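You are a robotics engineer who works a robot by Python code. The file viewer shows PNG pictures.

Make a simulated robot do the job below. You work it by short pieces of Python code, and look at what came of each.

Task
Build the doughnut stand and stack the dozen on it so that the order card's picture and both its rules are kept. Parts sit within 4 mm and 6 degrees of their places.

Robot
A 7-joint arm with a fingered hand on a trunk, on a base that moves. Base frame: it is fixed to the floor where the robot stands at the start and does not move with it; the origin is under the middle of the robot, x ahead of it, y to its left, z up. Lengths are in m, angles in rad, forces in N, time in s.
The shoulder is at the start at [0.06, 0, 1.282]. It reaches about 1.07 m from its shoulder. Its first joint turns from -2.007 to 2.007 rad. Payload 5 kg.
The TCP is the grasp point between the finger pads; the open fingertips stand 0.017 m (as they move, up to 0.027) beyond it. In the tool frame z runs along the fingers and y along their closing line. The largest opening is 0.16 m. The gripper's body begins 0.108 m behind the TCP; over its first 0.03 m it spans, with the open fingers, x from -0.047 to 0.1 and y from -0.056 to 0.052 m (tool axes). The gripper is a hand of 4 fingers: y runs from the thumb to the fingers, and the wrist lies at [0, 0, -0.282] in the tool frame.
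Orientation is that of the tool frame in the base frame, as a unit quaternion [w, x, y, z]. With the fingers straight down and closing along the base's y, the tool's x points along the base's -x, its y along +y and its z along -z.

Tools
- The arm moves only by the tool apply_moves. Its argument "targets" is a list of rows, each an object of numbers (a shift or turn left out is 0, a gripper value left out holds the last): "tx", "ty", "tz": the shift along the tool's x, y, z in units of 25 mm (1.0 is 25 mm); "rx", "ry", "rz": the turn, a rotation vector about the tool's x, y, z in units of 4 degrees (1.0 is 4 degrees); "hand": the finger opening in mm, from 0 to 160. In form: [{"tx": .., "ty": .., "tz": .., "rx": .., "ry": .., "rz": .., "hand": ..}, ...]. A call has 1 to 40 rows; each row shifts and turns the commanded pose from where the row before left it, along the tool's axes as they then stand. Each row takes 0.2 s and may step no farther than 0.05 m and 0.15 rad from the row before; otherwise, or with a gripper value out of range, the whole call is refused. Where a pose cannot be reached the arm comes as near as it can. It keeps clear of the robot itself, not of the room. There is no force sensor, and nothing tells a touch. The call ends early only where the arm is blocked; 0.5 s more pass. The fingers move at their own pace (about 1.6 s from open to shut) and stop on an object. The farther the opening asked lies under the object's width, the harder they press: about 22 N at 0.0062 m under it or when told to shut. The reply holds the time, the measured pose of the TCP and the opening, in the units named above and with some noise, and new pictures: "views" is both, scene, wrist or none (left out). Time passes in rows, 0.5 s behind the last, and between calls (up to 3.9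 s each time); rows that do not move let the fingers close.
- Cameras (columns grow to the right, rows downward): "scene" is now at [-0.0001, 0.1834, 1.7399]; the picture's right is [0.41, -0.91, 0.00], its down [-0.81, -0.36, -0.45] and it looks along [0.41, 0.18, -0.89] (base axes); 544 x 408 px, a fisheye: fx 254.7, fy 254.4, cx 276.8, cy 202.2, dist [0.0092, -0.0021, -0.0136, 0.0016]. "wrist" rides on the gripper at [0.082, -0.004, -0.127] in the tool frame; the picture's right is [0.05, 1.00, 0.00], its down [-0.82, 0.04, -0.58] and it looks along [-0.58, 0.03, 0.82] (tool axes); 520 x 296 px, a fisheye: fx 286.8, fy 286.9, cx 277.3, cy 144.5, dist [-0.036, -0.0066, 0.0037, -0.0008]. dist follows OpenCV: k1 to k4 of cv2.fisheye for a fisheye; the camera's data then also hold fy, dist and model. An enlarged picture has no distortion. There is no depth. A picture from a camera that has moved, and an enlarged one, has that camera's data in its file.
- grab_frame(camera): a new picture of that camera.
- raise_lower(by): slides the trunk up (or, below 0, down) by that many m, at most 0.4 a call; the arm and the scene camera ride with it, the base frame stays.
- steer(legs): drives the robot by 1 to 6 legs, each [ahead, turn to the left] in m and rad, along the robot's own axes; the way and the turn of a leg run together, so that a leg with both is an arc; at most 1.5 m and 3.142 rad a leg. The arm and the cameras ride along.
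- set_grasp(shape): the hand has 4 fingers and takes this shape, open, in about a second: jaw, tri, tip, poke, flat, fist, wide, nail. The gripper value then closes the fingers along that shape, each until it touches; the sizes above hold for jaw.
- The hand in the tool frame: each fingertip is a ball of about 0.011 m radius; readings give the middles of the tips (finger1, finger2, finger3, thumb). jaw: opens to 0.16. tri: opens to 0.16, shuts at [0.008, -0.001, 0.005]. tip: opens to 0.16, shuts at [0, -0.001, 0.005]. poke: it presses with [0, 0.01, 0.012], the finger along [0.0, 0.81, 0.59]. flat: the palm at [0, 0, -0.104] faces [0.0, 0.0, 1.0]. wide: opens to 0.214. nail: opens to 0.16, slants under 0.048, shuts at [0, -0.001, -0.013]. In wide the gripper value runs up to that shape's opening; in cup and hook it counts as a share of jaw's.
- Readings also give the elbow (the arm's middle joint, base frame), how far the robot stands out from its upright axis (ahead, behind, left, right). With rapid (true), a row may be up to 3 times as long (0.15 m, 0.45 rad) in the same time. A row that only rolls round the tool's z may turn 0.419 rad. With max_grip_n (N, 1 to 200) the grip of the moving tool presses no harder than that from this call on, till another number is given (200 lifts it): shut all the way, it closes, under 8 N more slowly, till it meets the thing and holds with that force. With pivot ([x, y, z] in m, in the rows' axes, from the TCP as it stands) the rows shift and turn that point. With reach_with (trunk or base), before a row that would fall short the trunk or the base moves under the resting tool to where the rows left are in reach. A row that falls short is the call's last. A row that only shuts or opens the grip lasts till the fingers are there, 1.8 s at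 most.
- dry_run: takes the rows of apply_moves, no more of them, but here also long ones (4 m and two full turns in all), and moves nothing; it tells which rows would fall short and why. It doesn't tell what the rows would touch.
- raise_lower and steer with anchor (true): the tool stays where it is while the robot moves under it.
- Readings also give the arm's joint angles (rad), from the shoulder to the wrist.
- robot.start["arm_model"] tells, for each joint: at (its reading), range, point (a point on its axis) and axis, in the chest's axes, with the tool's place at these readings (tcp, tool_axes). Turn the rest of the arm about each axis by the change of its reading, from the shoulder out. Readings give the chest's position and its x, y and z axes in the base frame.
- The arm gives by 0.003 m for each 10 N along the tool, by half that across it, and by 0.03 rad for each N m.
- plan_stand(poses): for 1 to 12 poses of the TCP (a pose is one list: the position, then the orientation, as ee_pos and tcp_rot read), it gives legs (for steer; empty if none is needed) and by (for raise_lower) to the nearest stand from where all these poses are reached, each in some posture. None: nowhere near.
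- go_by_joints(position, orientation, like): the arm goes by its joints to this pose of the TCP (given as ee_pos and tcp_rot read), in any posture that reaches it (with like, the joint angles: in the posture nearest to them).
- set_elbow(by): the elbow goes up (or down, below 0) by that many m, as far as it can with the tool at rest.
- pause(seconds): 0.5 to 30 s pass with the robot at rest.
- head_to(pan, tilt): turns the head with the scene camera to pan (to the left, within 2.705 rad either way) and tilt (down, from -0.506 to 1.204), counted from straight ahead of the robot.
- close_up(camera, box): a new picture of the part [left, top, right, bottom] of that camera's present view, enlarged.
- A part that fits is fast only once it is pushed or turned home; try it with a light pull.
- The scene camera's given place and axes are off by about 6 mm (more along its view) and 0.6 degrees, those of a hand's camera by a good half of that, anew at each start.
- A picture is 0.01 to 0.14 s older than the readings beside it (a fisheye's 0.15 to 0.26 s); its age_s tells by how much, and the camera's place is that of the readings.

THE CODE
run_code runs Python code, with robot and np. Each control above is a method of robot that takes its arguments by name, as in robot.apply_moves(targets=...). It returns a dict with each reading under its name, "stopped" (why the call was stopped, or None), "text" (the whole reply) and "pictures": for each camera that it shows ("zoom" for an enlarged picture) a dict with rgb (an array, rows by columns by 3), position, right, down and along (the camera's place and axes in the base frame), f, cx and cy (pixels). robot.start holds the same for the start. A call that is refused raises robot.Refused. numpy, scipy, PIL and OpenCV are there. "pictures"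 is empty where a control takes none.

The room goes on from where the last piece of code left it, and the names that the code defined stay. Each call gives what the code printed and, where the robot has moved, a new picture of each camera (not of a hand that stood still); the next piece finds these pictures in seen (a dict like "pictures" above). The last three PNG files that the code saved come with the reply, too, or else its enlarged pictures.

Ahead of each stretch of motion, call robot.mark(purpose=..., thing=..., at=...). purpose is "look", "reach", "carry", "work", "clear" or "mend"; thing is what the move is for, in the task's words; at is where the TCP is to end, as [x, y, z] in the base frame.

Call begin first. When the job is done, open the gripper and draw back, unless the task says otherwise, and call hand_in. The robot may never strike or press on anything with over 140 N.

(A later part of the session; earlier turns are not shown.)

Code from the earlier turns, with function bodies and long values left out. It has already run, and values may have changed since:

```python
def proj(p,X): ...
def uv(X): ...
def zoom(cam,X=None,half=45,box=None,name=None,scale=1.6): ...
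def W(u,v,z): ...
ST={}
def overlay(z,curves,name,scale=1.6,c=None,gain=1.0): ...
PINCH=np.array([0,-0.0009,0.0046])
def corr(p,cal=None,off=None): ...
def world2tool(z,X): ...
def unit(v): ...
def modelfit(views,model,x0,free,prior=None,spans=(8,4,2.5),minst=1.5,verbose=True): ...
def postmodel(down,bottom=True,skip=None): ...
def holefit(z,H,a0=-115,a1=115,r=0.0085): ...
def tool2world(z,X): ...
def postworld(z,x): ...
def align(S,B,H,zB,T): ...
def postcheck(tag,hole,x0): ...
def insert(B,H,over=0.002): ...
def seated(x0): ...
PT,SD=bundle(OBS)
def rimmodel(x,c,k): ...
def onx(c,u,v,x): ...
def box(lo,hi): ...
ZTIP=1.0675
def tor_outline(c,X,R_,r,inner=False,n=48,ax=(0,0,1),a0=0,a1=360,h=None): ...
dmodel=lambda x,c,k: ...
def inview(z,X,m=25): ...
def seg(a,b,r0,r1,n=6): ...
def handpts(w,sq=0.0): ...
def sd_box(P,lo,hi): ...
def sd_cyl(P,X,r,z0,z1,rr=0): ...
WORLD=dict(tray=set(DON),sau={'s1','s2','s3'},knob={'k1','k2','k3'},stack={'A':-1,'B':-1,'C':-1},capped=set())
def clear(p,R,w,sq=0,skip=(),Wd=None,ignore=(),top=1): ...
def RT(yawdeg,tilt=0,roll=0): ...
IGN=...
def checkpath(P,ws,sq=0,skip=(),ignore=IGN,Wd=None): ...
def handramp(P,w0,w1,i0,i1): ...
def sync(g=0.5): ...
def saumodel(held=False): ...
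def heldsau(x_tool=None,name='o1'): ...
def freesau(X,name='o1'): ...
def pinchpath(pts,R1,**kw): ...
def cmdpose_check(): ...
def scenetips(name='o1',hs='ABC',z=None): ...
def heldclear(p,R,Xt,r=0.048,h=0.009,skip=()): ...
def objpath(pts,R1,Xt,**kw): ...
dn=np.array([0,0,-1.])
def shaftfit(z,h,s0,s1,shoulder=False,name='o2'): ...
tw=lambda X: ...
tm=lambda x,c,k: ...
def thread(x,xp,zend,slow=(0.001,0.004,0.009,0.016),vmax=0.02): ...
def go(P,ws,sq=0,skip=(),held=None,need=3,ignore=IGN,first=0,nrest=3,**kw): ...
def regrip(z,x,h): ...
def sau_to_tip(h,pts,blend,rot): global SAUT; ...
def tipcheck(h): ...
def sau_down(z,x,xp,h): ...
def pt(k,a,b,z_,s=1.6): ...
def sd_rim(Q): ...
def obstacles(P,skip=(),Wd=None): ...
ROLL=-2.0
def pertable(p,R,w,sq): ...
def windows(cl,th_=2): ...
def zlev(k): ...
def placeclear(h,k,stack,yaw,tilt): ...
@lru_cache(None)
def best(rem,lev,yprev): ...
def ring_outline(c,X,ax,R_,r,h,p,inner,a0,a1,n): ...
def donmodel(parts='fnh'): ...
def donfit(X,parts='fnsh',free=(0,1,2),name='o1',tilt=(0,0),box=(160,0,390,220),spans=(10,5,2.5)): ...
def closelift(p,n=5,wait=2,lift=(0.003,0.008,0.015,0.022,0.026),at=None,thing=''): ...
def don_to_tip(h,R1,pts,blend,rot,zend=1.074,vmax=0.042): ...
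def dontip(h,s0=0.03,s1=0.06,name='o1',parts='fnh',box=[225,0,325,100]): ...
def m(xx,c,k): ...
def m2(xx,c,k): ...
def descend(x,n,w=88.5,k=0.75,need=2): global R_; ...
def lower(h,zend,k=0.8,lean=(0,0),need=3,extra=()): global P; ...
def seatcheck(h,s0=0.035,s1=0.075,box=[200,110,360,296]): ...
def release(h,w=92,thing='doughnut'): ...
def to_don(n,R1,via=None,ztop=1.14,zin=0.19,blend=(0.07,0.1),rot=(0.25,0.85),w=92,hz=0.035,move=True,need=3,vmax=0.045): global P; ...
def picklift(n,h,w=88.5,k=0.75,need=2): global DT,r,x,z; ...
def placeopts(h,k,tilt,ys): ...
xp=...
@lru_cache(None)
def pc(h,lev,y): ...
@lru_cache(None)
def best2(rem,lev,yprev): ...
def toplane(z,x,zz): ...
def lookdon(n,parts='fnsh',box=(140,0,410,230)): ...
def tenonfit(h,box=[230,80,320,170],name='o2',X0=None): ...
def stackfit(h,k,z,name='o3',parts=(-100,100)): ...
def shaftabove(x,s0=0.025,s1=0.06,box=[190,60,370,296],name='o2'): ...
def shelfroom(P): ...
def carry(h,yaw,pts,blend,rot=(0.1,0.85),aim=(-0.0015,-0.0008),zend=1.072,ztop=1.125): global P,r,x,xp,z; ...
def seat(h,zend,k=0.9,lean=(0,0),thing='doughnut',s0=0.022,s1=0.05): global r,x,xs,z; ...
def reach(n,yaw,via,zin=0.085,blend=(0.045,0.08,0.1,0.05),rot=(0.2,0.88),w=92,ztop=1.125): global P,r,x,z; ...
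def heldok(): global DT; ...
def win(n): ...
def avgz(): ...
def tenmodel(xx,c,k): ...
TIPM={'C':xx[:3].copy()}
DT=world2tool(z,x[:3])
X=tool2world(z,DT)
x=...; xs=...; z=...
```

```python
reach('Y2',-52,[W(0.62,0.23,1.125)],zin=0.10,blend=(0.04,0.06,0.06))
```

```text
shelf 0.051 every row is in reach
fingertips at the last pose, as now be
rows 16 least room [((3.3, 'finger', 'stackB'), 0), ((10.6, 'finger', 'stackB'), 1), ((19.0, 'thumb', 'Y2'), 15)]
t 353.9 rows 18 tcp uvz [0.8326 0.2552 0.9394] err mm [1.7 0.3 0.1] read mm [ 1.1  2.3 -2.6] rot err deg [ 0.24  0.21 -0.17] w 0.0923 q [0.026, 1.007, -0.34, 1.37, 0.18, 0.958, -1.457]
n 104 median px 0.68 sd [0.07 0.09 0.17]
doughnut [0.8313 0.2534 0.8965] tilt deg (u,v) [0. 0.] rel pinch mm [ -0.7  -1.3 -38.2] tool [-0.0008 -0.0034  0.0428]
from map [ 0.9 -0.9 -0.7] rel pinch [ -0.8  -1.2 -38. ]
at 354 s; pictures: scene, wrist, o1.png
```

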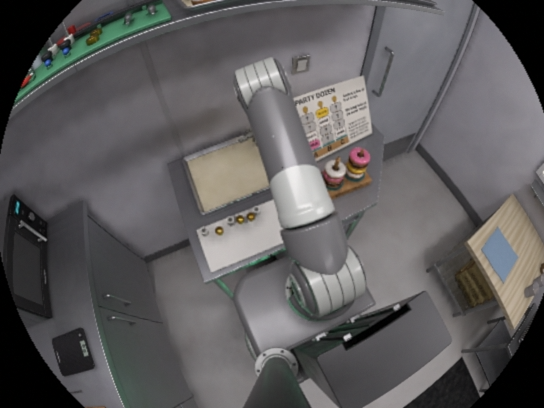

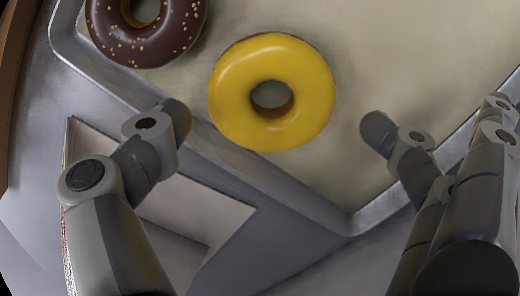

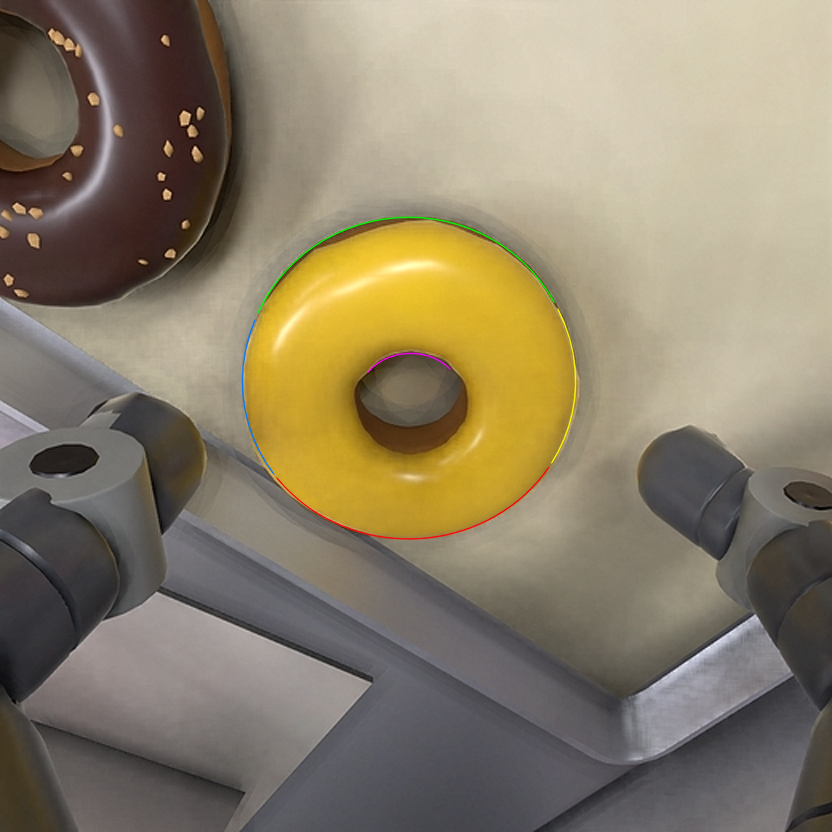

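```python
if picklift('Y2','B',w=92,k=0.8) and heldok():
    carry('B',-56,[W(0.81,0.255,0.99),W(0.62,0.235,1.13)],[0.05,0.06,0.03],aim=(-0.002,-0.001))
```

```text
rows 5 least room [((3.8, 'finger', 'Y2'), 4), ((3.9, 'finger', 'Y2'), 3), ((5.7, 'finger', 'Y2'), 2)]
t 355.4 rows 5 tcp uvz [0.8305 0.255  0.904 ] err mm [ 0.2  1.1 -0.4] read mm [ 1.1  1.3 -1.3] rot err deg [ 0.11  0.03 -0.23] w 0.0923 q [0.03, 1.068, -0.34, 1.356, 0.229, 0.909, -1.468]
t 357.1 w 0.0773 tips [[0.0, 0.0482, 0.0055], [0.0, -0.0529, 0.0045]] read mm [ 1.6  1.5 -1.7]
t 358.4 rows 5 tcp uvz [0.8327 0.2557 0.9285] err mm [ 2.4  1.8 -1.8] read mm [ 1.3  2.5 -1.4] rot err deg [ 0.02  0.09 -0.32] w 0.0773 q [0.021, 1.023, -0.349, 1.372, 0.204, 0.942, -1.468]
[[ 0.0289  0.1013  0.0023]
 [ 0.      0.0482  0.0055]
 [-0.0297  0.1064 -0.0013]
 [ 0.     -0.0529  0.0045]]
n 80 median px 0.36 sd [0.07 0.06 0.14 3.75 3.93]
doughnut [0.8317 0.2554 0.9203] tilt deg (u,v) [-0.2  0.3] rel pinch mm [-0.3  0.1 -3.6] tool [ 0.0003 -0.0012  0.0082]
shelf 0.054
rows 17 least room [((21.2, 'thumb', 'C3'), 0), ((30.1, 'thumb', 'C3'), 1), ((35.5, 'finger', 'postB'), 16)]
held room [((7.9, 'postB'), 16), ((10.5, 'postB'), 15), ((10.8, 'postB'), 14)]
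t 362.3 rows 19 tcp uvz [0.5768 0.0984 1.0787] err mm [ 2.3  0.4 -0.8] read mm [ 2.   1.2 -1.7] rot err deg [ 0.34 -0.11 -0.51] w 0.0773 q [0.251, 0.476, -0.531, 1.962, 0.133, 0.918, -1.868]
n 80 median px 0.52 sd [0.09 0.07 0.16 3.69 4.55]
doughnut [0.576  0.0981 1.0706] tilt deg (u,v) [-0.2  0.8] rel pinch mm [-0.2  0.2 -3.5] tool [ 0.0003 -0.0011  0.0081]
n 40 median px 0.15 sd [0.01 0.01]
tenon [0.5752 0.0983 1.0675] tenon-doughnut [-0.5 -0.2 -3.8]
at 362 s; pictures: scene, wrist, o1.png, o2.png
```

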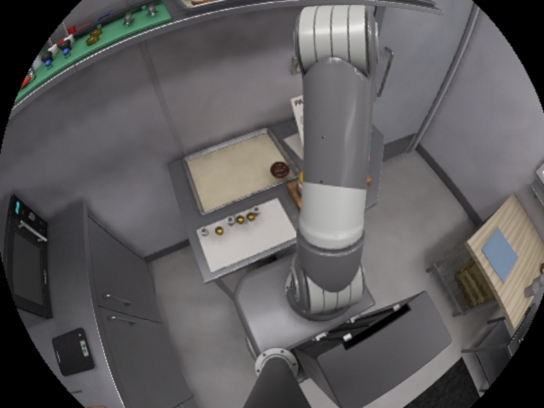

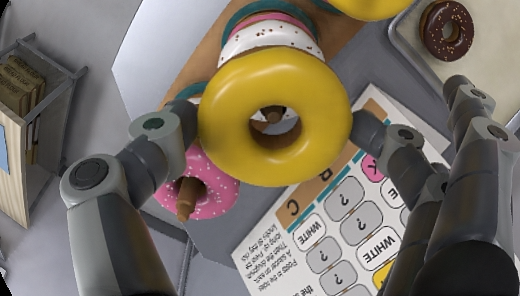

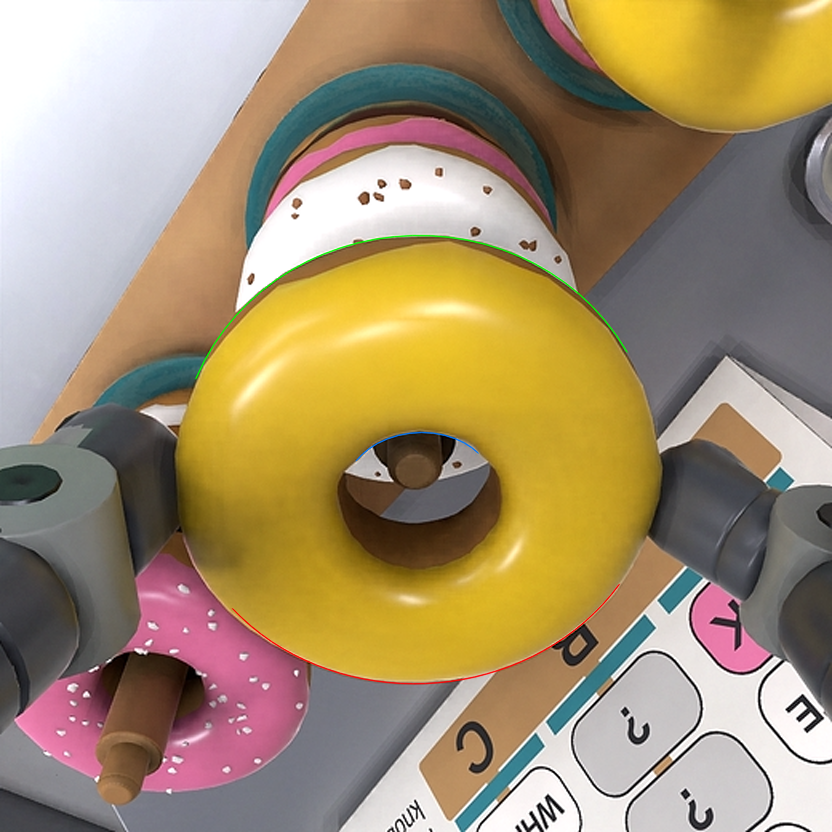

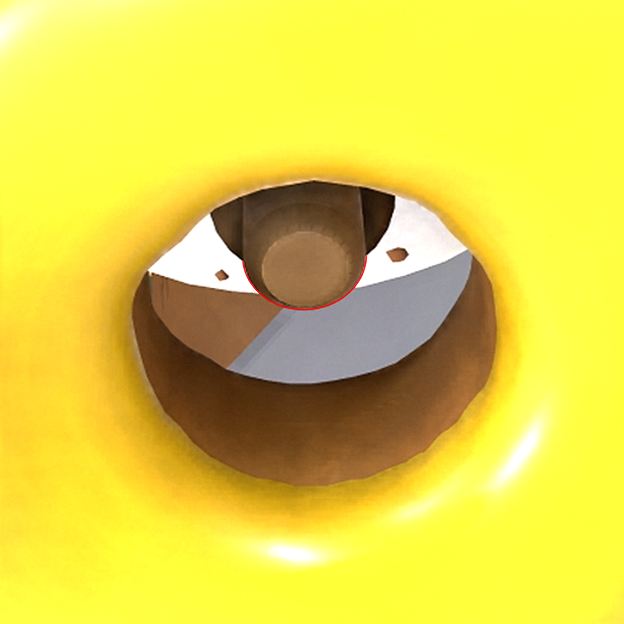

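```python
avgz(); seat('B',1.0265,k=0.7,thing='yellow doughnut',s0=0.010,s1=0.028)
def tipmeasure(h,name='o3'):
    xt=tenonfit(h,box=[230,120,320,210],name=None) if False else np.array([*x[:2],ZTIP])
    u_,v_=proj(robot.grab_frame(camera='wrist')['pictures']['wrist'],xt-[0,0,0.006])[0]
    zp=zoom('wrist',box=[int(u_)-30,int(v_)-30,int(u_)+30,int(v_)+30]); c=corr(zp)
    xx=modelfit([(zp,c)],tenmodel,[*xt[:2],ZTIP,0.0039,0.0015,0.0114,0.0083],[0,1],spans=(40,16,6))
    xx=modelfit([(zp,c)],tenmodel,xx,[0,1,2],spans=(8,4,2.5))
    print('tip',uv(xx[:3]),'rel cmd',(1000*uv(tool2world(zp,np.zeros(3))-ST['cp'])).round(1)); overlay(zp,tenmodel(xx,c,0),name,scale=1.2,gain=1.2); return xx[:3]
TIPM['B']=tipmeasure('B')
```

```text
rows 8 least room [((25.4, 'spare', 'stackA'), 7), ((27.1, 'spare', 'stackA'), 6), ((31.4, 'finger', 'postB'), 4)]
t 364.5 rows 9 tcp uvz [0.5766 0.0988 1.0342] err mm [2.4 1.  0.5] read mm [ 2.2  0.8 -0.3] rot err deg [ 0.31 -0.17 -0.49] w 0.0773 q [0.297, 0.553, -0.478, 1.979, 0.22, 0.81, -1.885]
n 66 median px 0.31 sd [0.06 0.06 0.09]
doughnut [0.5756 0.0985 1.0264] tilt deg (u,v) [0. 0.] rel pinch mm [-0.4  0.1 -3.2] tool [ 0.0003 -0.0013  0.0078]
n 80 median px 0.07 sd [0.12 0.08]
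shaft [0.5753 0.0985 1.0264] shaft-doughnut [-0.3  0.   0. ]
t 366.0 w 0.0926 tips [[0.0001, 0.0563, 0.0062], [-0.0001, -0.0587, 0.0032]] read mm [ 2.2  0.8 -0. ]
n 66 median px 0.41 sd [0.06 0.07 0.1 ]
doughnut [0.5758 0.0988 1.0244] tilt deg (u,v) [0. 0.] rel pinch mm [-0.2  0.4 -5.5] tool [ 0.0005 -0.001   0.0101]
moved in the hand [0.2 0.3 2.3]
n 80 median px 0.06 sd [0.12 0.08]
shaft [0.5751 0.0987 1.0244] shaft-doughnut [-0.6 -0.1  0. ]
n 154 median px 0.34 sd [0.01 0.01]
n 154 median px 0.27 sd [0.04 0.03 0.06]
tip [0.5753 0.0985 1.0673] rel cmd [2.5 1.  0.8]
at 366 s; pictures: scene, wrist, o1.png, o2.png, o3.png
```

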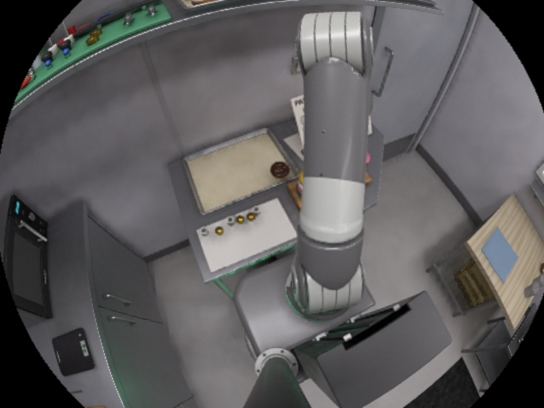

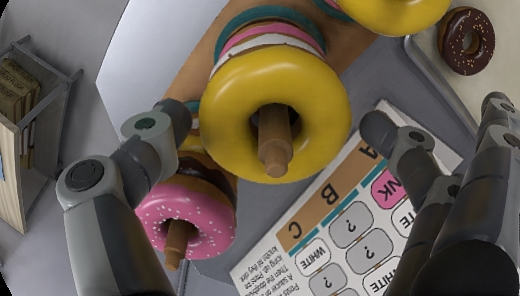

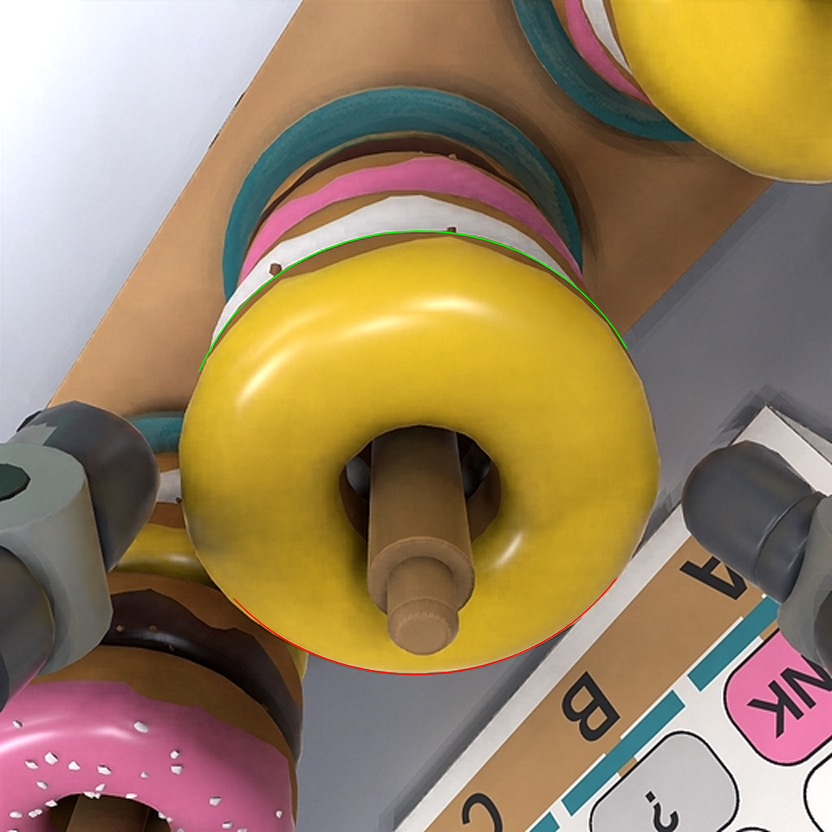

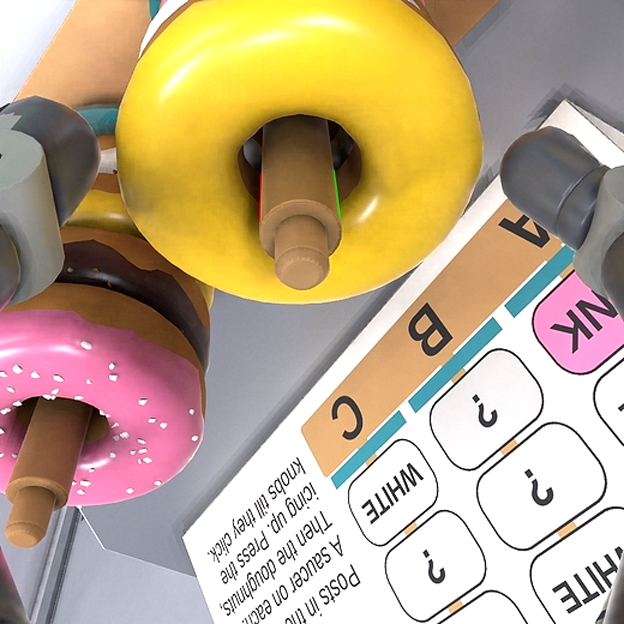

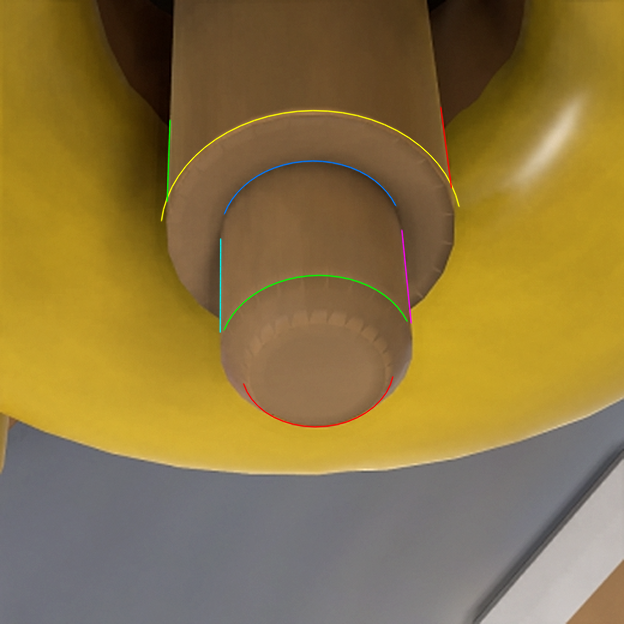

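```python
print(win('C3'))
reach('C3',-44,[W(0.66,0.215,1.125)],zin=0.12,blend=(0.04,0.06,0.06),w=88.5)
```

```text
[(-44, 4.6), (44, 4.6)]
shelf 0.057 every row is in reach
fingertips at the last pose, as now be
rows 13 least room [((4.3, 'finger', 'stackB'), 0), ((13.5, 'thumb', 'stackB'), 1), ((17.9, 'thumb', 'C3'), 12)]
t 369.1 rows 15 tcp uvz [0.7326 0.256  0.9384] err mm [ 1.9  2.2 -1. ] read mm [ 1.3  1.4 -1.2] rot err deg [ 0.08 -0.05 -0.1 ] w 0.0881 q [0.042, 0.824, -0.321, 1.758, 0.278, 0.721, -1.66]
n 104 median px 0.55 sd [0.08 0.07 0.16]
doughnut [0.7313 0.2551 0.8952] tilt deg (u,v) [0. 0.] rel pinch mm [ -0.7  -0.4 -38.5] tool [ 0.0003 -0.003   0.0431]
from map [ 0.6  2.3 -0.7] rel pinch [ -1.3   0.1 -36.9]
at 369 s; pictures: scene, wrist, o1.png
```

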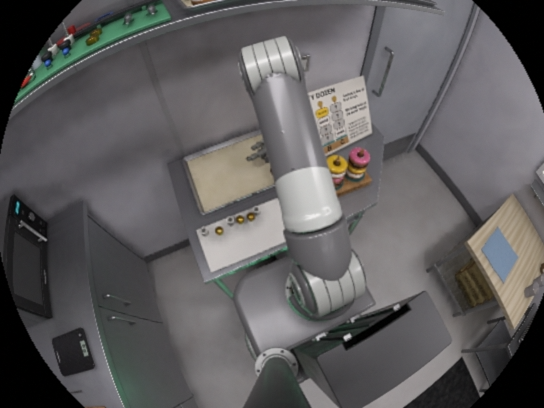

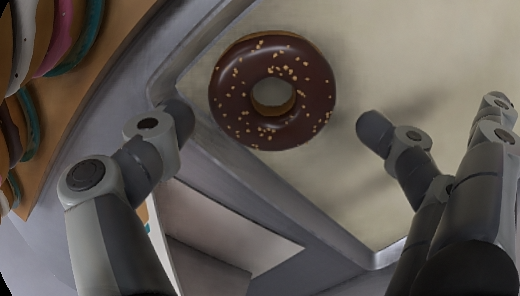

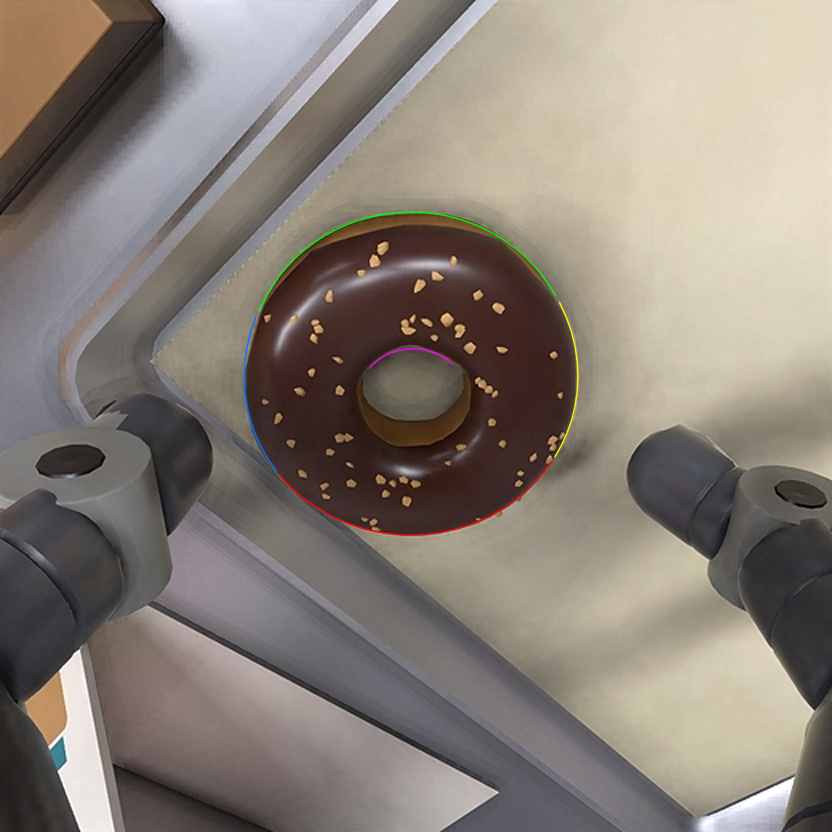

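```python
print(placeopts('A',4,0,range(-70,-30,10)))
if picklift('C3','A',w=88.5,k=0.8,need=1.5) and heldok():
    carry('A',-50,[W(0.715,0.25,1.03),W(0.65,0.228,1.125)],[0.05,0.04,0.03],aim=(-0.0017,-0.0005))
```

```text
[(-70, (32.4, 'thumb', 'postA')), (-60, (32.4, 'thumb', 'postA')), (-50, (29.1, 'thumb', 'stackB')), (-40, (19.1, 'thumb', 'stackB'))]
rows 5 least room [((2.5, 'finger', 'C3'), 4), ((2.6, 'finger', 'C3'), 3), ((4.4, 'finger', 'C3'), 2)]
t 370.4 rows 5 tcp uvz [0.7306 0.2539 0.9049] err mm [1.  0.  0.5] read mm [0.8 0.6 0.1] rot err deg [ 0.12 -0.05 -0.03] w 0.0883 q [0.07, 0.888, -0.286, 1.745, 0.311, 0.656, -1.658]
t 372.1 w 0.074 tips [[0.0, 0.0465, 0.0058], [0.0001, -0.0504, 0.0045]] read mm [0.6 0.8 0.2]
t 373.5 rows 5 tcp uvz [0.7314 0.2547 0.9309] err mm [1.8 0.8 0.5] read mm [ 1.   0.5 -0.2] rot err deg [ 0.07 -0.11 -0.11] w 0.074 q [0.056, 0.834, -0.304, 1.759, 0.278, 0.702, -1.651]
[[ 0.03    0.1003  0.0021]
 [ 0.      0.0465  0.0058]
 [-0.0296  0.1001  0.0031]
 [ 0.0001 -0.0504  0.0045]]
n 80 median px 0.47 sd [0.08 0.07 0.18 4.54 5.09]
doughnut [0.7317 0.254  0.9226] tilt deg (u,v) [-0.4  0.5] rel pinch mm [ 0.9 -0.1 -3.6] tool [-0.0007 -0.0005  0.0082]
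shelf 0.06
rows 13 least room [((26.8, 'thumb', 'rim'), 0), ((34.6, 'finger', 'postA'), 12), ((35.7, 'finger', 'postA'), 11)]
held room [((7.5, 'postA'), 12), ((10.1, 'postA'), 11), ((10.4, 'postA'), 10)]
t 376.5 rows 15 tcp uvz [0.5794 0.2077 1.0789] err mm [ 2.2  0.6 -0.6] read mm [ 0.9  1.2 -1.6] rot err deg [ 0.32  0.05 -0.47] w 0.074 q [0.061, 0.34, -0.496, 2.154, 0.084, 0.813, -1.698]
n 80 median px 0.62 sd [0.09 0.07 0.19 4.56 4.95]
doughnut [0.5796 0.2069 1.0708] tilt deg (u,v) [ 0.3 -0.3] rel pinch mm [ 0.8 -0.2 -3.5] tool [-0.0007 -0.0005  0.0081]
n 40 median px 0.13 sd [0.01 0.01]
tenon [0.5797 0.2066 1.0675] tenon-doughnut [ 0.4 -0.6 -4. ]
at 377 s; pictures: scene, wrist, o1.png, o2.png
```

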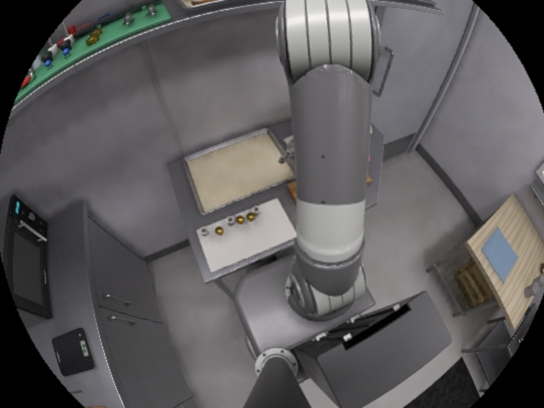

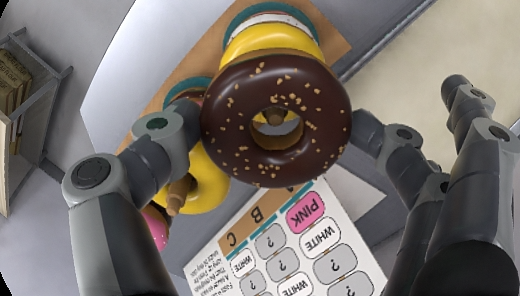

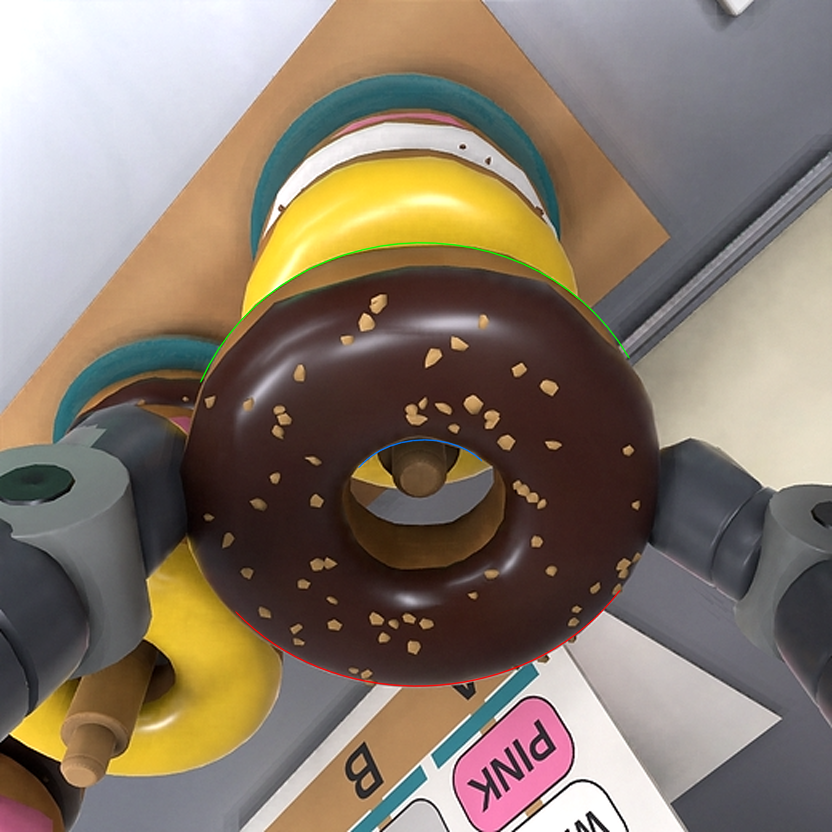

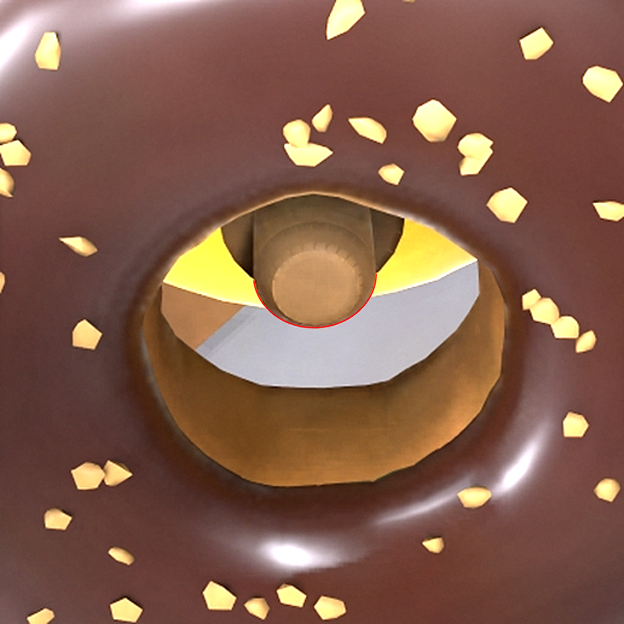

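```python
avgz(); seat('A',1.026,k=0.6,thing='chocolate doughnut',s0=0.010,s1=0.028)
TIPM['A']=tipmeasure('A')
```

```text
rows 8 least room [((28.9, 'thumb', 'stackB'), 7), ((29.1, 'thumb', 'stackB'), 6), ((29.8, 'thumb', 'stackB'), 5)]
t 378.5 rows 9 tcp uvz [0.5788 0.2074 1.0327] err mm [ 1.4  0.6 -0.4] read mm [ 0.9 -0.4 -0.9] rot err deg [ 0.31 -0.01 -0.38] w 0.0739 q [0.096, 0.44, -0.461, 2.169, 0.215, 0.696, -1.756]
n 66 median px 0.57 sd [0.07 0.07 0.11]
doughnut [0.5791 0.2066 1.0244] tilt deg (u,v) [0. 0.] rel pinch mm [ 0.9 -0.3 -3.7] tool [-0.0008 -0.0006  0.0083]
n 80 median px 0.13 sd [0.13 0.07]
shaft [0.579  0.207  1.0244] shaft-doughnut [-0.1  0.4  0. ]
t 379.9 w 0.0923 tips [[0.0001, 0.0566, 0.006], [-0.0001, -0.058, 0.0043]] read mm [ 1.  -0.3 -1.4]
n 66 median px 0.57 sd [0.07 0.07 0.11]
doughnut [0.5791 0.2066 1.0248] tilt deg (u,v) [0. 0.] rel pinch mm [ 0.9 -0.4 -2.8] tool [-0.0009 -0.0006  0.0074]
moved in the hand [-0.1 -0.1 -0.9]
n 80 median px 0.08 sd [0.13 0.07]
shaft [0.579  0.2071 1.0248] shaft-doughnut [-0.1  0.5  0. ]
n 153 median px 0.59 sd [0.01 0.01]
n 150 median px 0.44 sd [0.05 0.03 0.07]
tip [0.5788 0.2073 1.0672] rel cmd [ 1.4  0.8 -0.9]
at 380 s; pictures: scene, wrist, o1.png, o2.png, o3.png
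```

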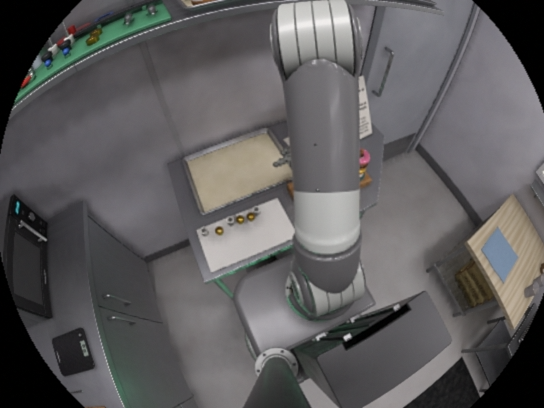

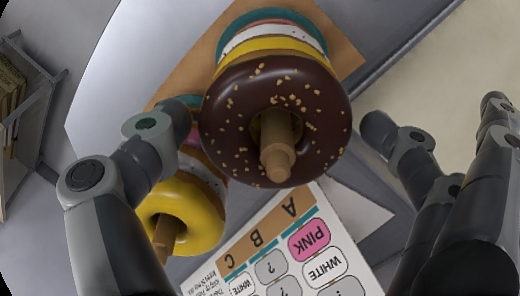

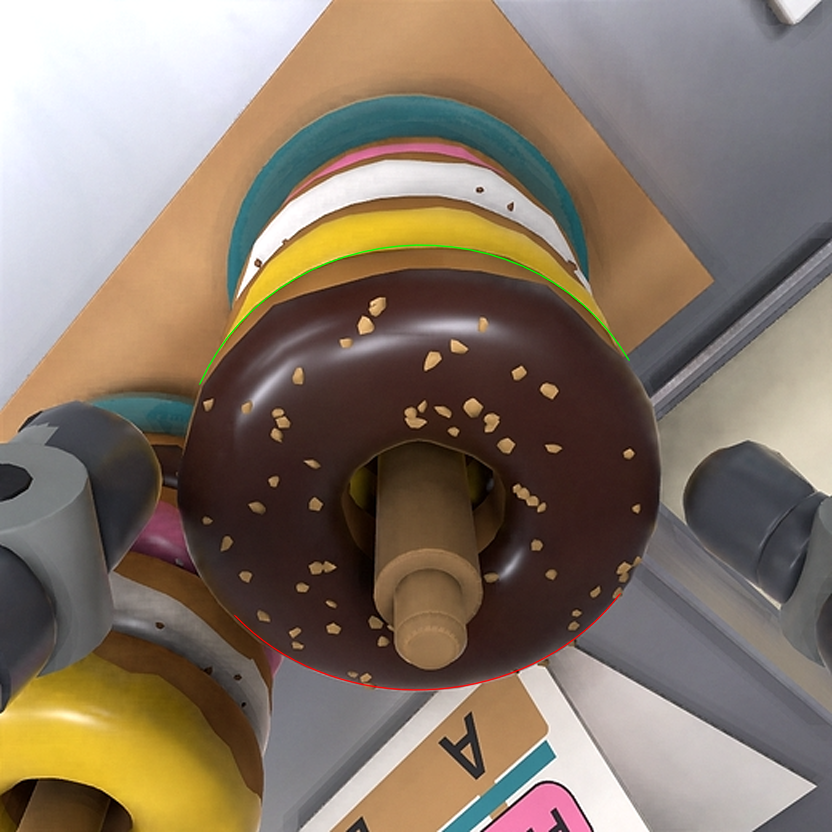

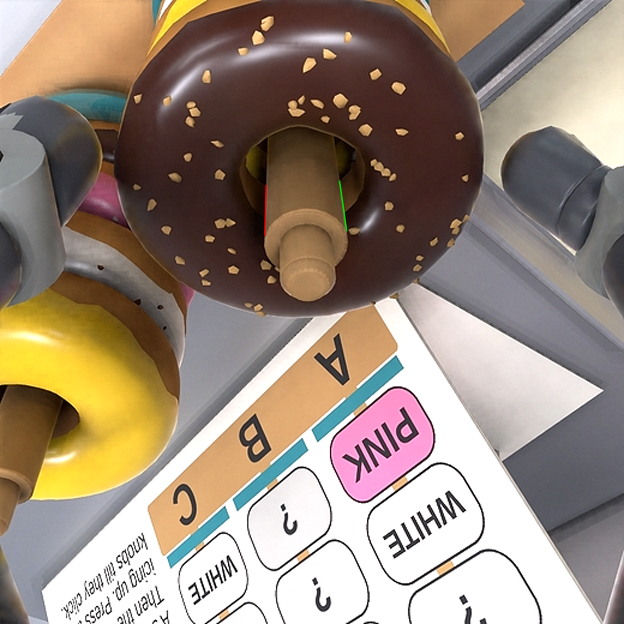

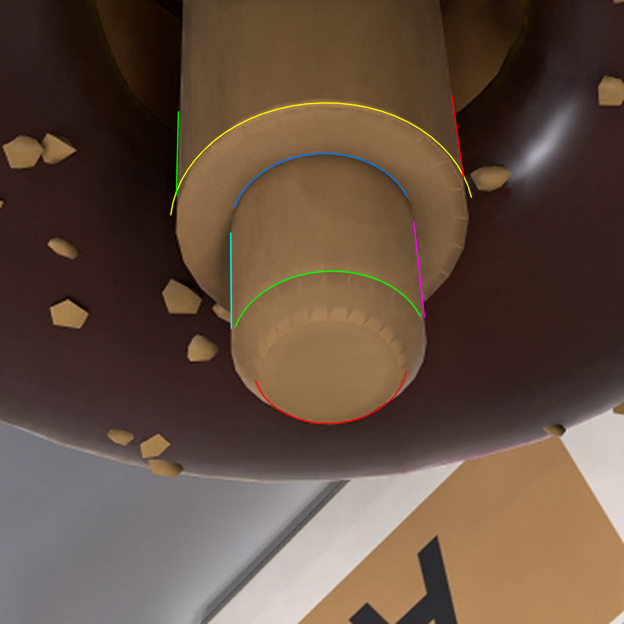

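```python
zk=zoom('scene',X=W(0.572,0.51,0.91),half=36,name='o1')
for k in ('k1','k2','k3'):
    print(k,uv(PT[k]))
    for tl in (0,22):
        print(tl,[(y,min(clear(np.array([*PT[k][:2],0.914])-RT(y,tl,ROLL)@PINCH,RT(y,tl,ROLL),w,sq,(k,),None,()) for w,sq in ((0.046,0),(0.031,1.15)))) for y in (-60,-75,-90,-105)])
for h in 'ABC':
    for tl in (0,22):
        print(h,tl,[(y,clear(np.array([*PT[h][:2],1.072])-RT(y,tl,ROLL)@PINCH,RT(y,tl,ROLL),0.031,1.15,('post'+h,),dict(WORLD,capped=set('ABC')-{h}),())) for y in (-60,-75,-90,-105)])
```

```text
k1 [0.5654 0.578  0.9115]
0 [(-60, (6.8, 'spare', 'rim')), (-75, (6.8, 'spare', 'rim')), (-90, (6.8, 'spare', 'rim')), (-105, (6.8, 'spare', 'rim'))]
22 [(-60, (9.0, 'thumb', 'mat')), (-75, (9.0, 'thumb', 'mat')), (-90, (-4.5, 'spare', 'rim')), (-105, (-4.6, 'spare', 'rim'))]
k2 [0.5755 0.4915 0.9115]
0 [(-60, (-0.5, 'finger', 'cupp2')), (-75, (6.2, 'finger', 'cupp2')), (-90, (7.0, 'spare', 'rim')), (-105, (6.9, 'spare', 'rim'))]
22 [(-60, (-0.4, 'finger', 'cupp2')), (-75, (-4.3, 'spare', 'rim')), (-90, (-4.1, 'spare', 'rim')), (-105, (-1.6, 'spare', 'rim'))]
k3 [0.5712 0.4509 0.9115]
0 [(-60, (6.7, 'finger', 'k2')), (-75, (7.0, 'spare', 'rim')), (-90, (6.8, 'spare', 'rim')), (-105, (0.5, 'finger', 'cupp3'))]
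22 [(-60, (5.5, 'finger', 'k2')), (-75, (-2.0, 'spare', 'rim')), (-90, (-4.6, 'spare', 'rim')), (-105, (-4.1, 'spare', 'rim'))]
A 0 [(-60, (15.7, 'thumb', 'stackA')), (-75, (15.7, 'thumb', 'stackA')), (-90, (15.7, 'thumb', 'stackA')), (-105, (15.7, 'thumb', 'stackA'))]
A 22 [(-60, (15.7, 'thumb', 'stackA')), (-75, (15.7, 'thumb', 'stackA')), (-90, (15.7, 'thumb', 'stackA')), (-105, (15.7, 'thumb', 'stackA'))]
B 0 [(-60, (15.7, 'thumb', 'stackB')), (-75, (15.7, 'thumb', 'stackB')), (-90, (15.7, 'thumb', 'stackB')), (-105, (15.7, 'thumb', 'stackB'))]
B 22 [(-60, (15.7, 'thumb', 'stackB')), (-75, (15.7, 'thumb', 'stackB')), (-90, (15.7, 'thumb', 'stackB')), (-105, (15.7, 'thumb', 'stackB'))]
C 0 [(-60, (15.7, 'thumb', 'stackC')), (-75, (15.7, 'thumb', 'stackC')), (-90, (15.7, 'thumb', 'stackC')), (-105, (15.7, 'thumb', 'stackC'))]
C 22 [(-60, (15.7, 'thumb', 'stackC')), (-75, (15.7, 'thumb', 'stackC')), (-90, (15.7, 'thumb', 'stackC')), (-105, (15.7, 'thumb', 'stackC'))]
at 380 s; pictures: o1.png
```

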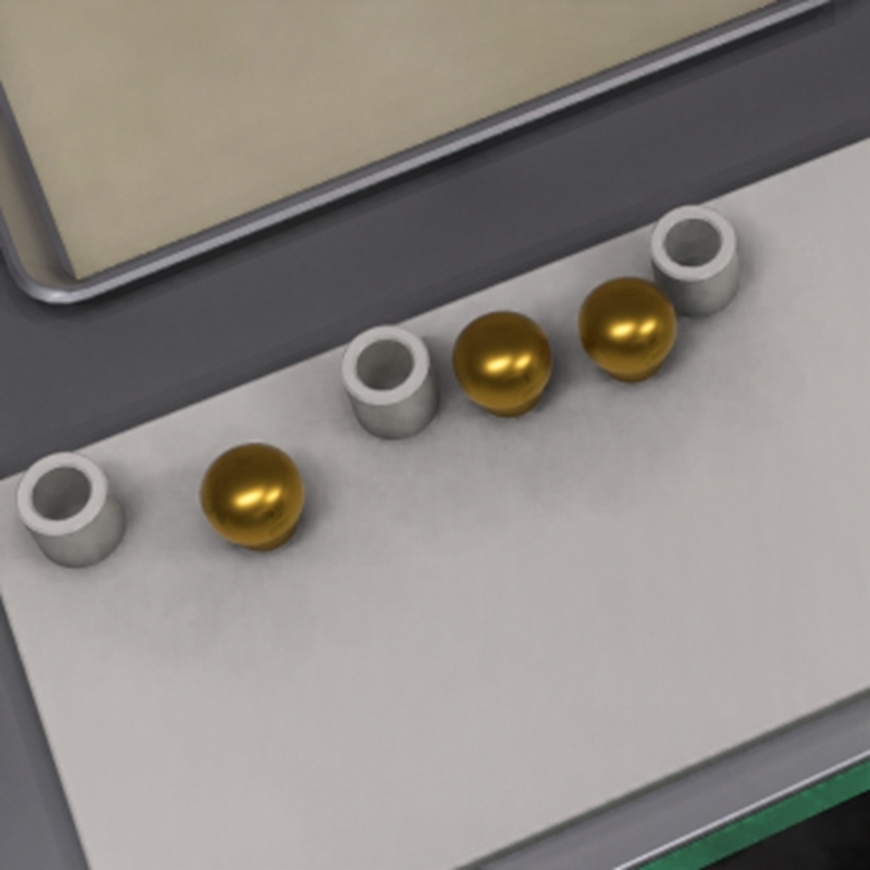

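```python
_o3=obstacles
def obstacles(P,skip=(),Wd=None):
    o=_o3(P,skip,Wd)
    for p in ['p1','p2','p3']: o['cup'+p]=sd_cyl(P,PT[p],0.014,0.88,0.920)
    return o
for k in ('k3','k2','k1'):
    print(k,[(y,min(clear(np.array([*PT[k][:2],0.9135+dz])-RT(y,0,ROLL)@PINCH,RT(y,0,ROLL),w,sq,(k,),None,IGN+[('spare','rim')]) for w,sq in ((0.046,0),(0.031,1.15)) for dz in (0,0.01))) for y in (-70,-76,-82,-88,-94,-100)])
Rk=RT(-82,0,ROLL); pin=ST['cp']+ST['cR']@PINCH; K=np.array([*PT['k3'][:2],0.912])-W(0.001,0.001,0)
P=pinchpath([[pin[0],pin[1],1.11],W(0.574,0.33,1.11),K+[0,0,0.10],K+[0,0,0.032]],Rk,vmax=0.045,wmax=0.145,blend=[0.03,0.07,0.05],rot=(0.2,0.85))
ws=[92 if (p+R@PINCH)[2]<1.075 and i<6 else 46 for i,(p,R) in enumerate(P)]; print(ws,shelfroom(P))
robot.mark(purpose='reach',thing='knob',at=[float(a) for a in K])
r=go(P,ws,nrest=3)
if r is not None:
    zk=zoom('wrist',box=[205,20,345,160],name='o1'); print(ST['tips'])
```

```text
k3 [(-70, (11.2, 'finger', 'k2')), (-76, (12.6, 'finger', 'cupp3')), (-82, (10.2, 'finger', 'cupp3')), (-88, (7.7, 'finger', 'cupp3')), (-94, (5.1, 'finger', 'cupp3')), (-100, (2.4, 'finger', 'cupp3'))]
k2 [(-70, (3.7, 'finger', 'cupp2')), (-76, (6.5, 'finger', 'cupp2')), (-82, (9.1, 'finger', 'cupp2')), (-88, (11.7, 'finger', 'cupp2')), (-94, (14.2, 'finger', 'cupp2')), (-100, (16.7, 'finger', 'cupp2'))]
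k1 [(-70, (16.6, 'finger', 'cupp1')), (-76, (20.3, 'finger', 'cupp1')), (-82, (22.5, 'spare', 'trayfloor')), (-88, (22.9, 'spare', 'trayfloor')), (-94, (22.7, 'spare', 'trayfloor')), (-100, (22.2, 'finger', 'cupp2'))]
[92, 92, 46, 46, 46, 46, 46, 46, 46, 46, 46, 46, 46] 0.105
rows 13 least room [((3.5, 'finger', 'stackA'), 0), ((11.8, 'finger', 'stackA'), 1), ((19.0, 'finger', 'k3'), 12)]
t 383.6 rows 16 tcp uvz [0.5702 0.4501 0.9495] err mm [-0.8  0.2  0.8] read mm [ 0.3  0.7 -0.2] rot err deg [-0.02 -0.01 -0.35] w 0.0471 q [-0.347, 0.532, -0.258, 2.365, 0.459, 0.297, -0.632]
[[ 0.0305  0.1189 -0.0088]
 [ 0.      0.033   0.0063]
 [-0.0301  0.122  -0.0116]
 [ 0.0001 -0.0362  0.0039]]
at 384 s; pictures: scene, wrist, o1.png
```

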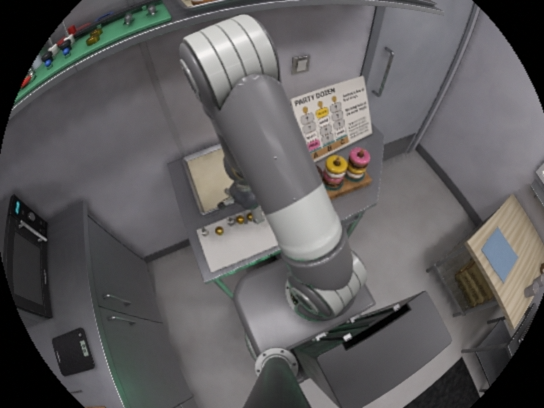

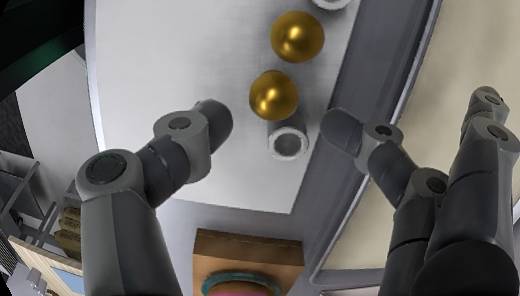

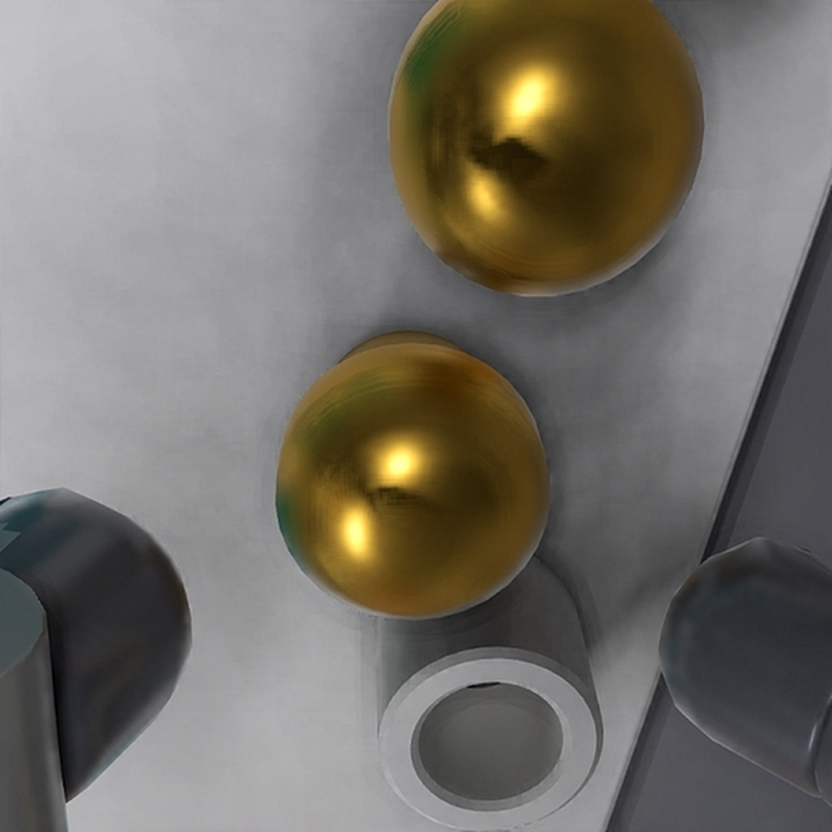

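```python
zk=zoom('wrist',box=[215,0,355,140]); ck=corr(zk); zs=zoom('scene',X=W(0.572,0.49,0.91),half=25); cs=corr(zs)
def ballarc(c,X,r,a0,a1,n=40):
    o=np.array(c['position']); d=X-o; L=np.linalg.norm(d); d=d/L
    a=unit(dn-d*(dn@d)); b=np.cross(d,a); t=np.radians(np.linspace(a0,a1,n))   # angle 0: the ball's lower side
    return X-d*r*r/L+(np.outer(np.cos(t),a)+np.outer(np.sin(t),b))*r*np.sqrt(1-r*r/L/L)
for k in ('k3','k2'):
    m=lambda xx,c,i:[ballarc(c,xx[:3],xx[3],45,315,50)]
    xk=modelfit([(zk,ck),(zs,cs)],m,[*PT[k][:2],0.912,0.0155],[0,1,2,3],spans=(14,6,2.5)); print(k,uv(xk[:3]),xk[3])
    for rr in (0.015,0.0155,0.016):
        xw=modelfit([(zk,ck)],m,[*xk[:3],rr],[0,1,2],spans=(6,2.5),verbose=False); print('  r',rr,uv(xw[:3]))
    if k=='k3': x3=xk; overlay(zk,m(xk,ck,0),'o1',scale=1.6); overlay(zs,m(xk,cs,0),'o2',scale=1.2)
print('cam err',(1000*uv(tool2world(zk,np.zeros(3))-ST['cp'])).round(1))
```

```text
n 93 median px 0.58 sd [0.07 0.07 0.21 0.04]
k3 [0.5698 0.4516 0.9128] 0.015694703723543927
  r 0.015 [0.569  0.4537 0.9181]
  r 0.0155 [0.5696 0.4514 0.9132]
  r 0.016 [0.5702 0.449  0.908 ]
n 100 median px 0.8 sd [0.1  0.07 0.42 0.05]
k2 [0.5745 0.492  0.9175] 0.015088931701933648
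  r 0.015 [0.5744 0.4922 0.9183]
  r 0.0155 [0.5752 0.4911 0.9132]
  r 0.016 [0.576  0.4899 0.908 ]
cam err [-0.8  0.2  0.8]
at 384 s; pictures: o1.png, o2.png
```

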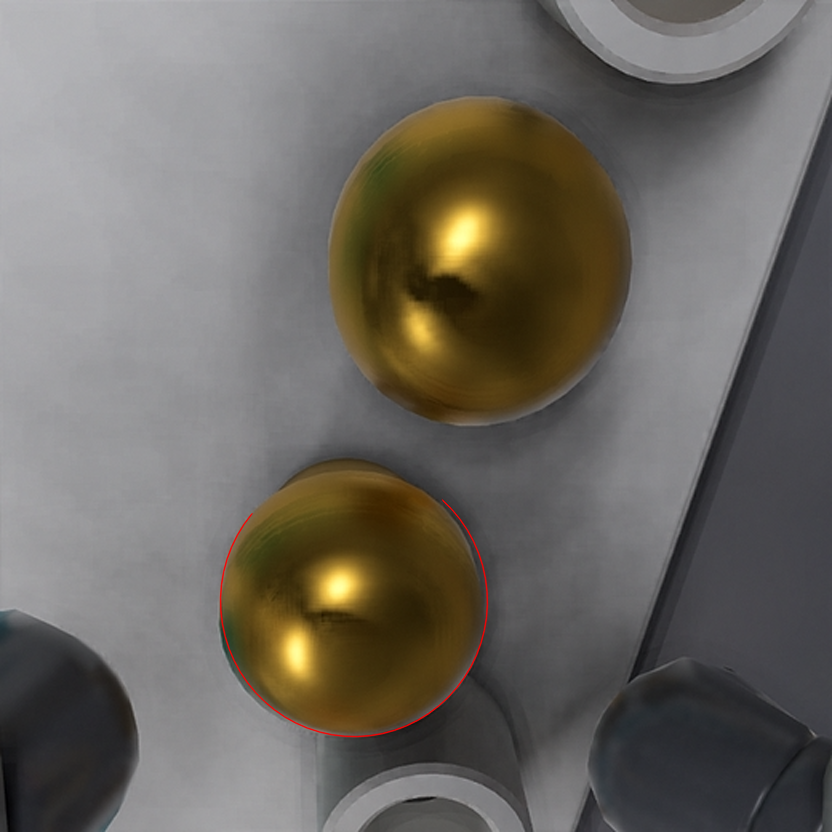

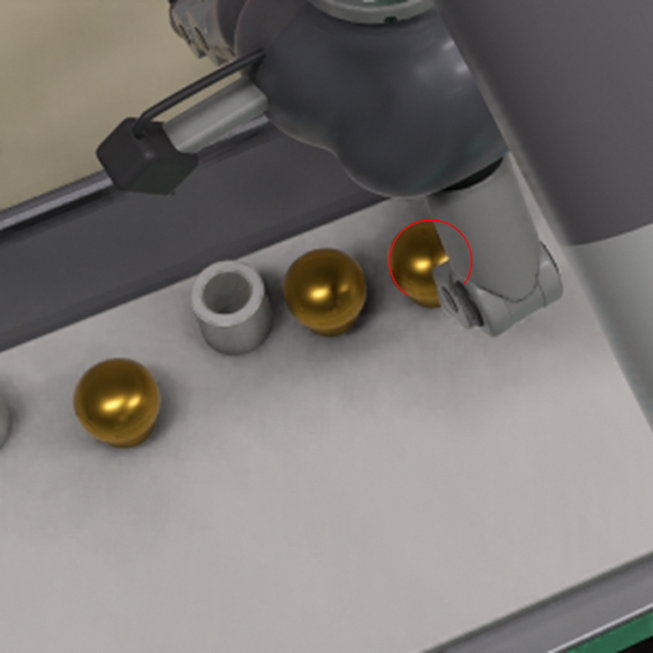

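```python
RK=0.01555
def knobfit(X,box=[215,40,335,160],a0=45,name='o1',spans=(14,6,2.5),parts=None):
    zk=zoom('wrist',box=box); ck=corr(zk)
    if parts is None: m=lambda xx,c,i:[ballarc(c,xx[:3],RK,a0,360-a0,60)]
    else: m=lambda xx,c,i:[ballarc(c,xx[:3],RK,a,b,24) for a,b in parts]
    xk=modelfit([(zk,ck)],m,list(X),[0,1,2],spans=spans)
    print('ball',uv(xk),'rel pinch',(1000*uv(xk-tool2world(zk,PINCH))).round(1),'tool',world2tool(zk,xk))
    if name: overlay(zk,m(xk,ck,0),name,scale=1.6)
    return zk,xk
zk,xk=knobfit(x3[:3])
def knobdown(k,zk,xk,above=0.0015):
    R_=ST['cR']; pin=ST['cp']+R_@PINCH; e=xk-tool2world(zk,PINCH)
    zt=0.5*(pin[2]+e[2])+0.5*0.912+above; h=pin[2]-zt; print('pinch z',zt)
    P=[(np.array([pin[0]+e[0],pin[1]+e[1],zt+h*f])-R_@PINCH,R_) for f in (0.88,0.62,0.32,0.1,0.0)]
    robot.mark(purpose='reach',thing='knob',at=[float(a) for a in P[-1][0]])
    return go(P,46,need=3,nrest=1)
r=knobdown('k3',zk,xk)
if r is not None: zk,xk=knobfit(xk,box=[215,65,335,185])
```

```text
n 60 median px 1.35 sd [0.08 0.11 0.24]
ball [0.5697 0.451  0.9121] rel pinch [  0.2   1.  -32.7] tool [ 0.0009 -0.0017  0.0373]
pinch z 0.913159938470664
rows 5 least room [((6.7, 'finger', 'k3'), 4), ((6.8, 'finger', 'k3'), 3), ((8.0, 'finger', 'k3'), 2)]
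t 384.9 rows 6 tcp uvz [0.5704 0.4515 0.9177] err mm [-0.8  0.6 -0.1] read mm [-0.2  0.2 -2. ] rot err deg [ 0.01 -0.14 -0.41] w 0.0471 q [-0.265, 0.614, -0.168, 2.347, 0.52, 0.204, -0.651]
n 60 median px 0.76 sd [0.06 0.08 0.14]
ball [0.5699 0.4517 0.9089] rel pinch [ 0.2  0.4 -4.2] tool [ 0.0004 -0.0008  0.0088]
at 385 s; pictures: scene, wrist, o1.png
```

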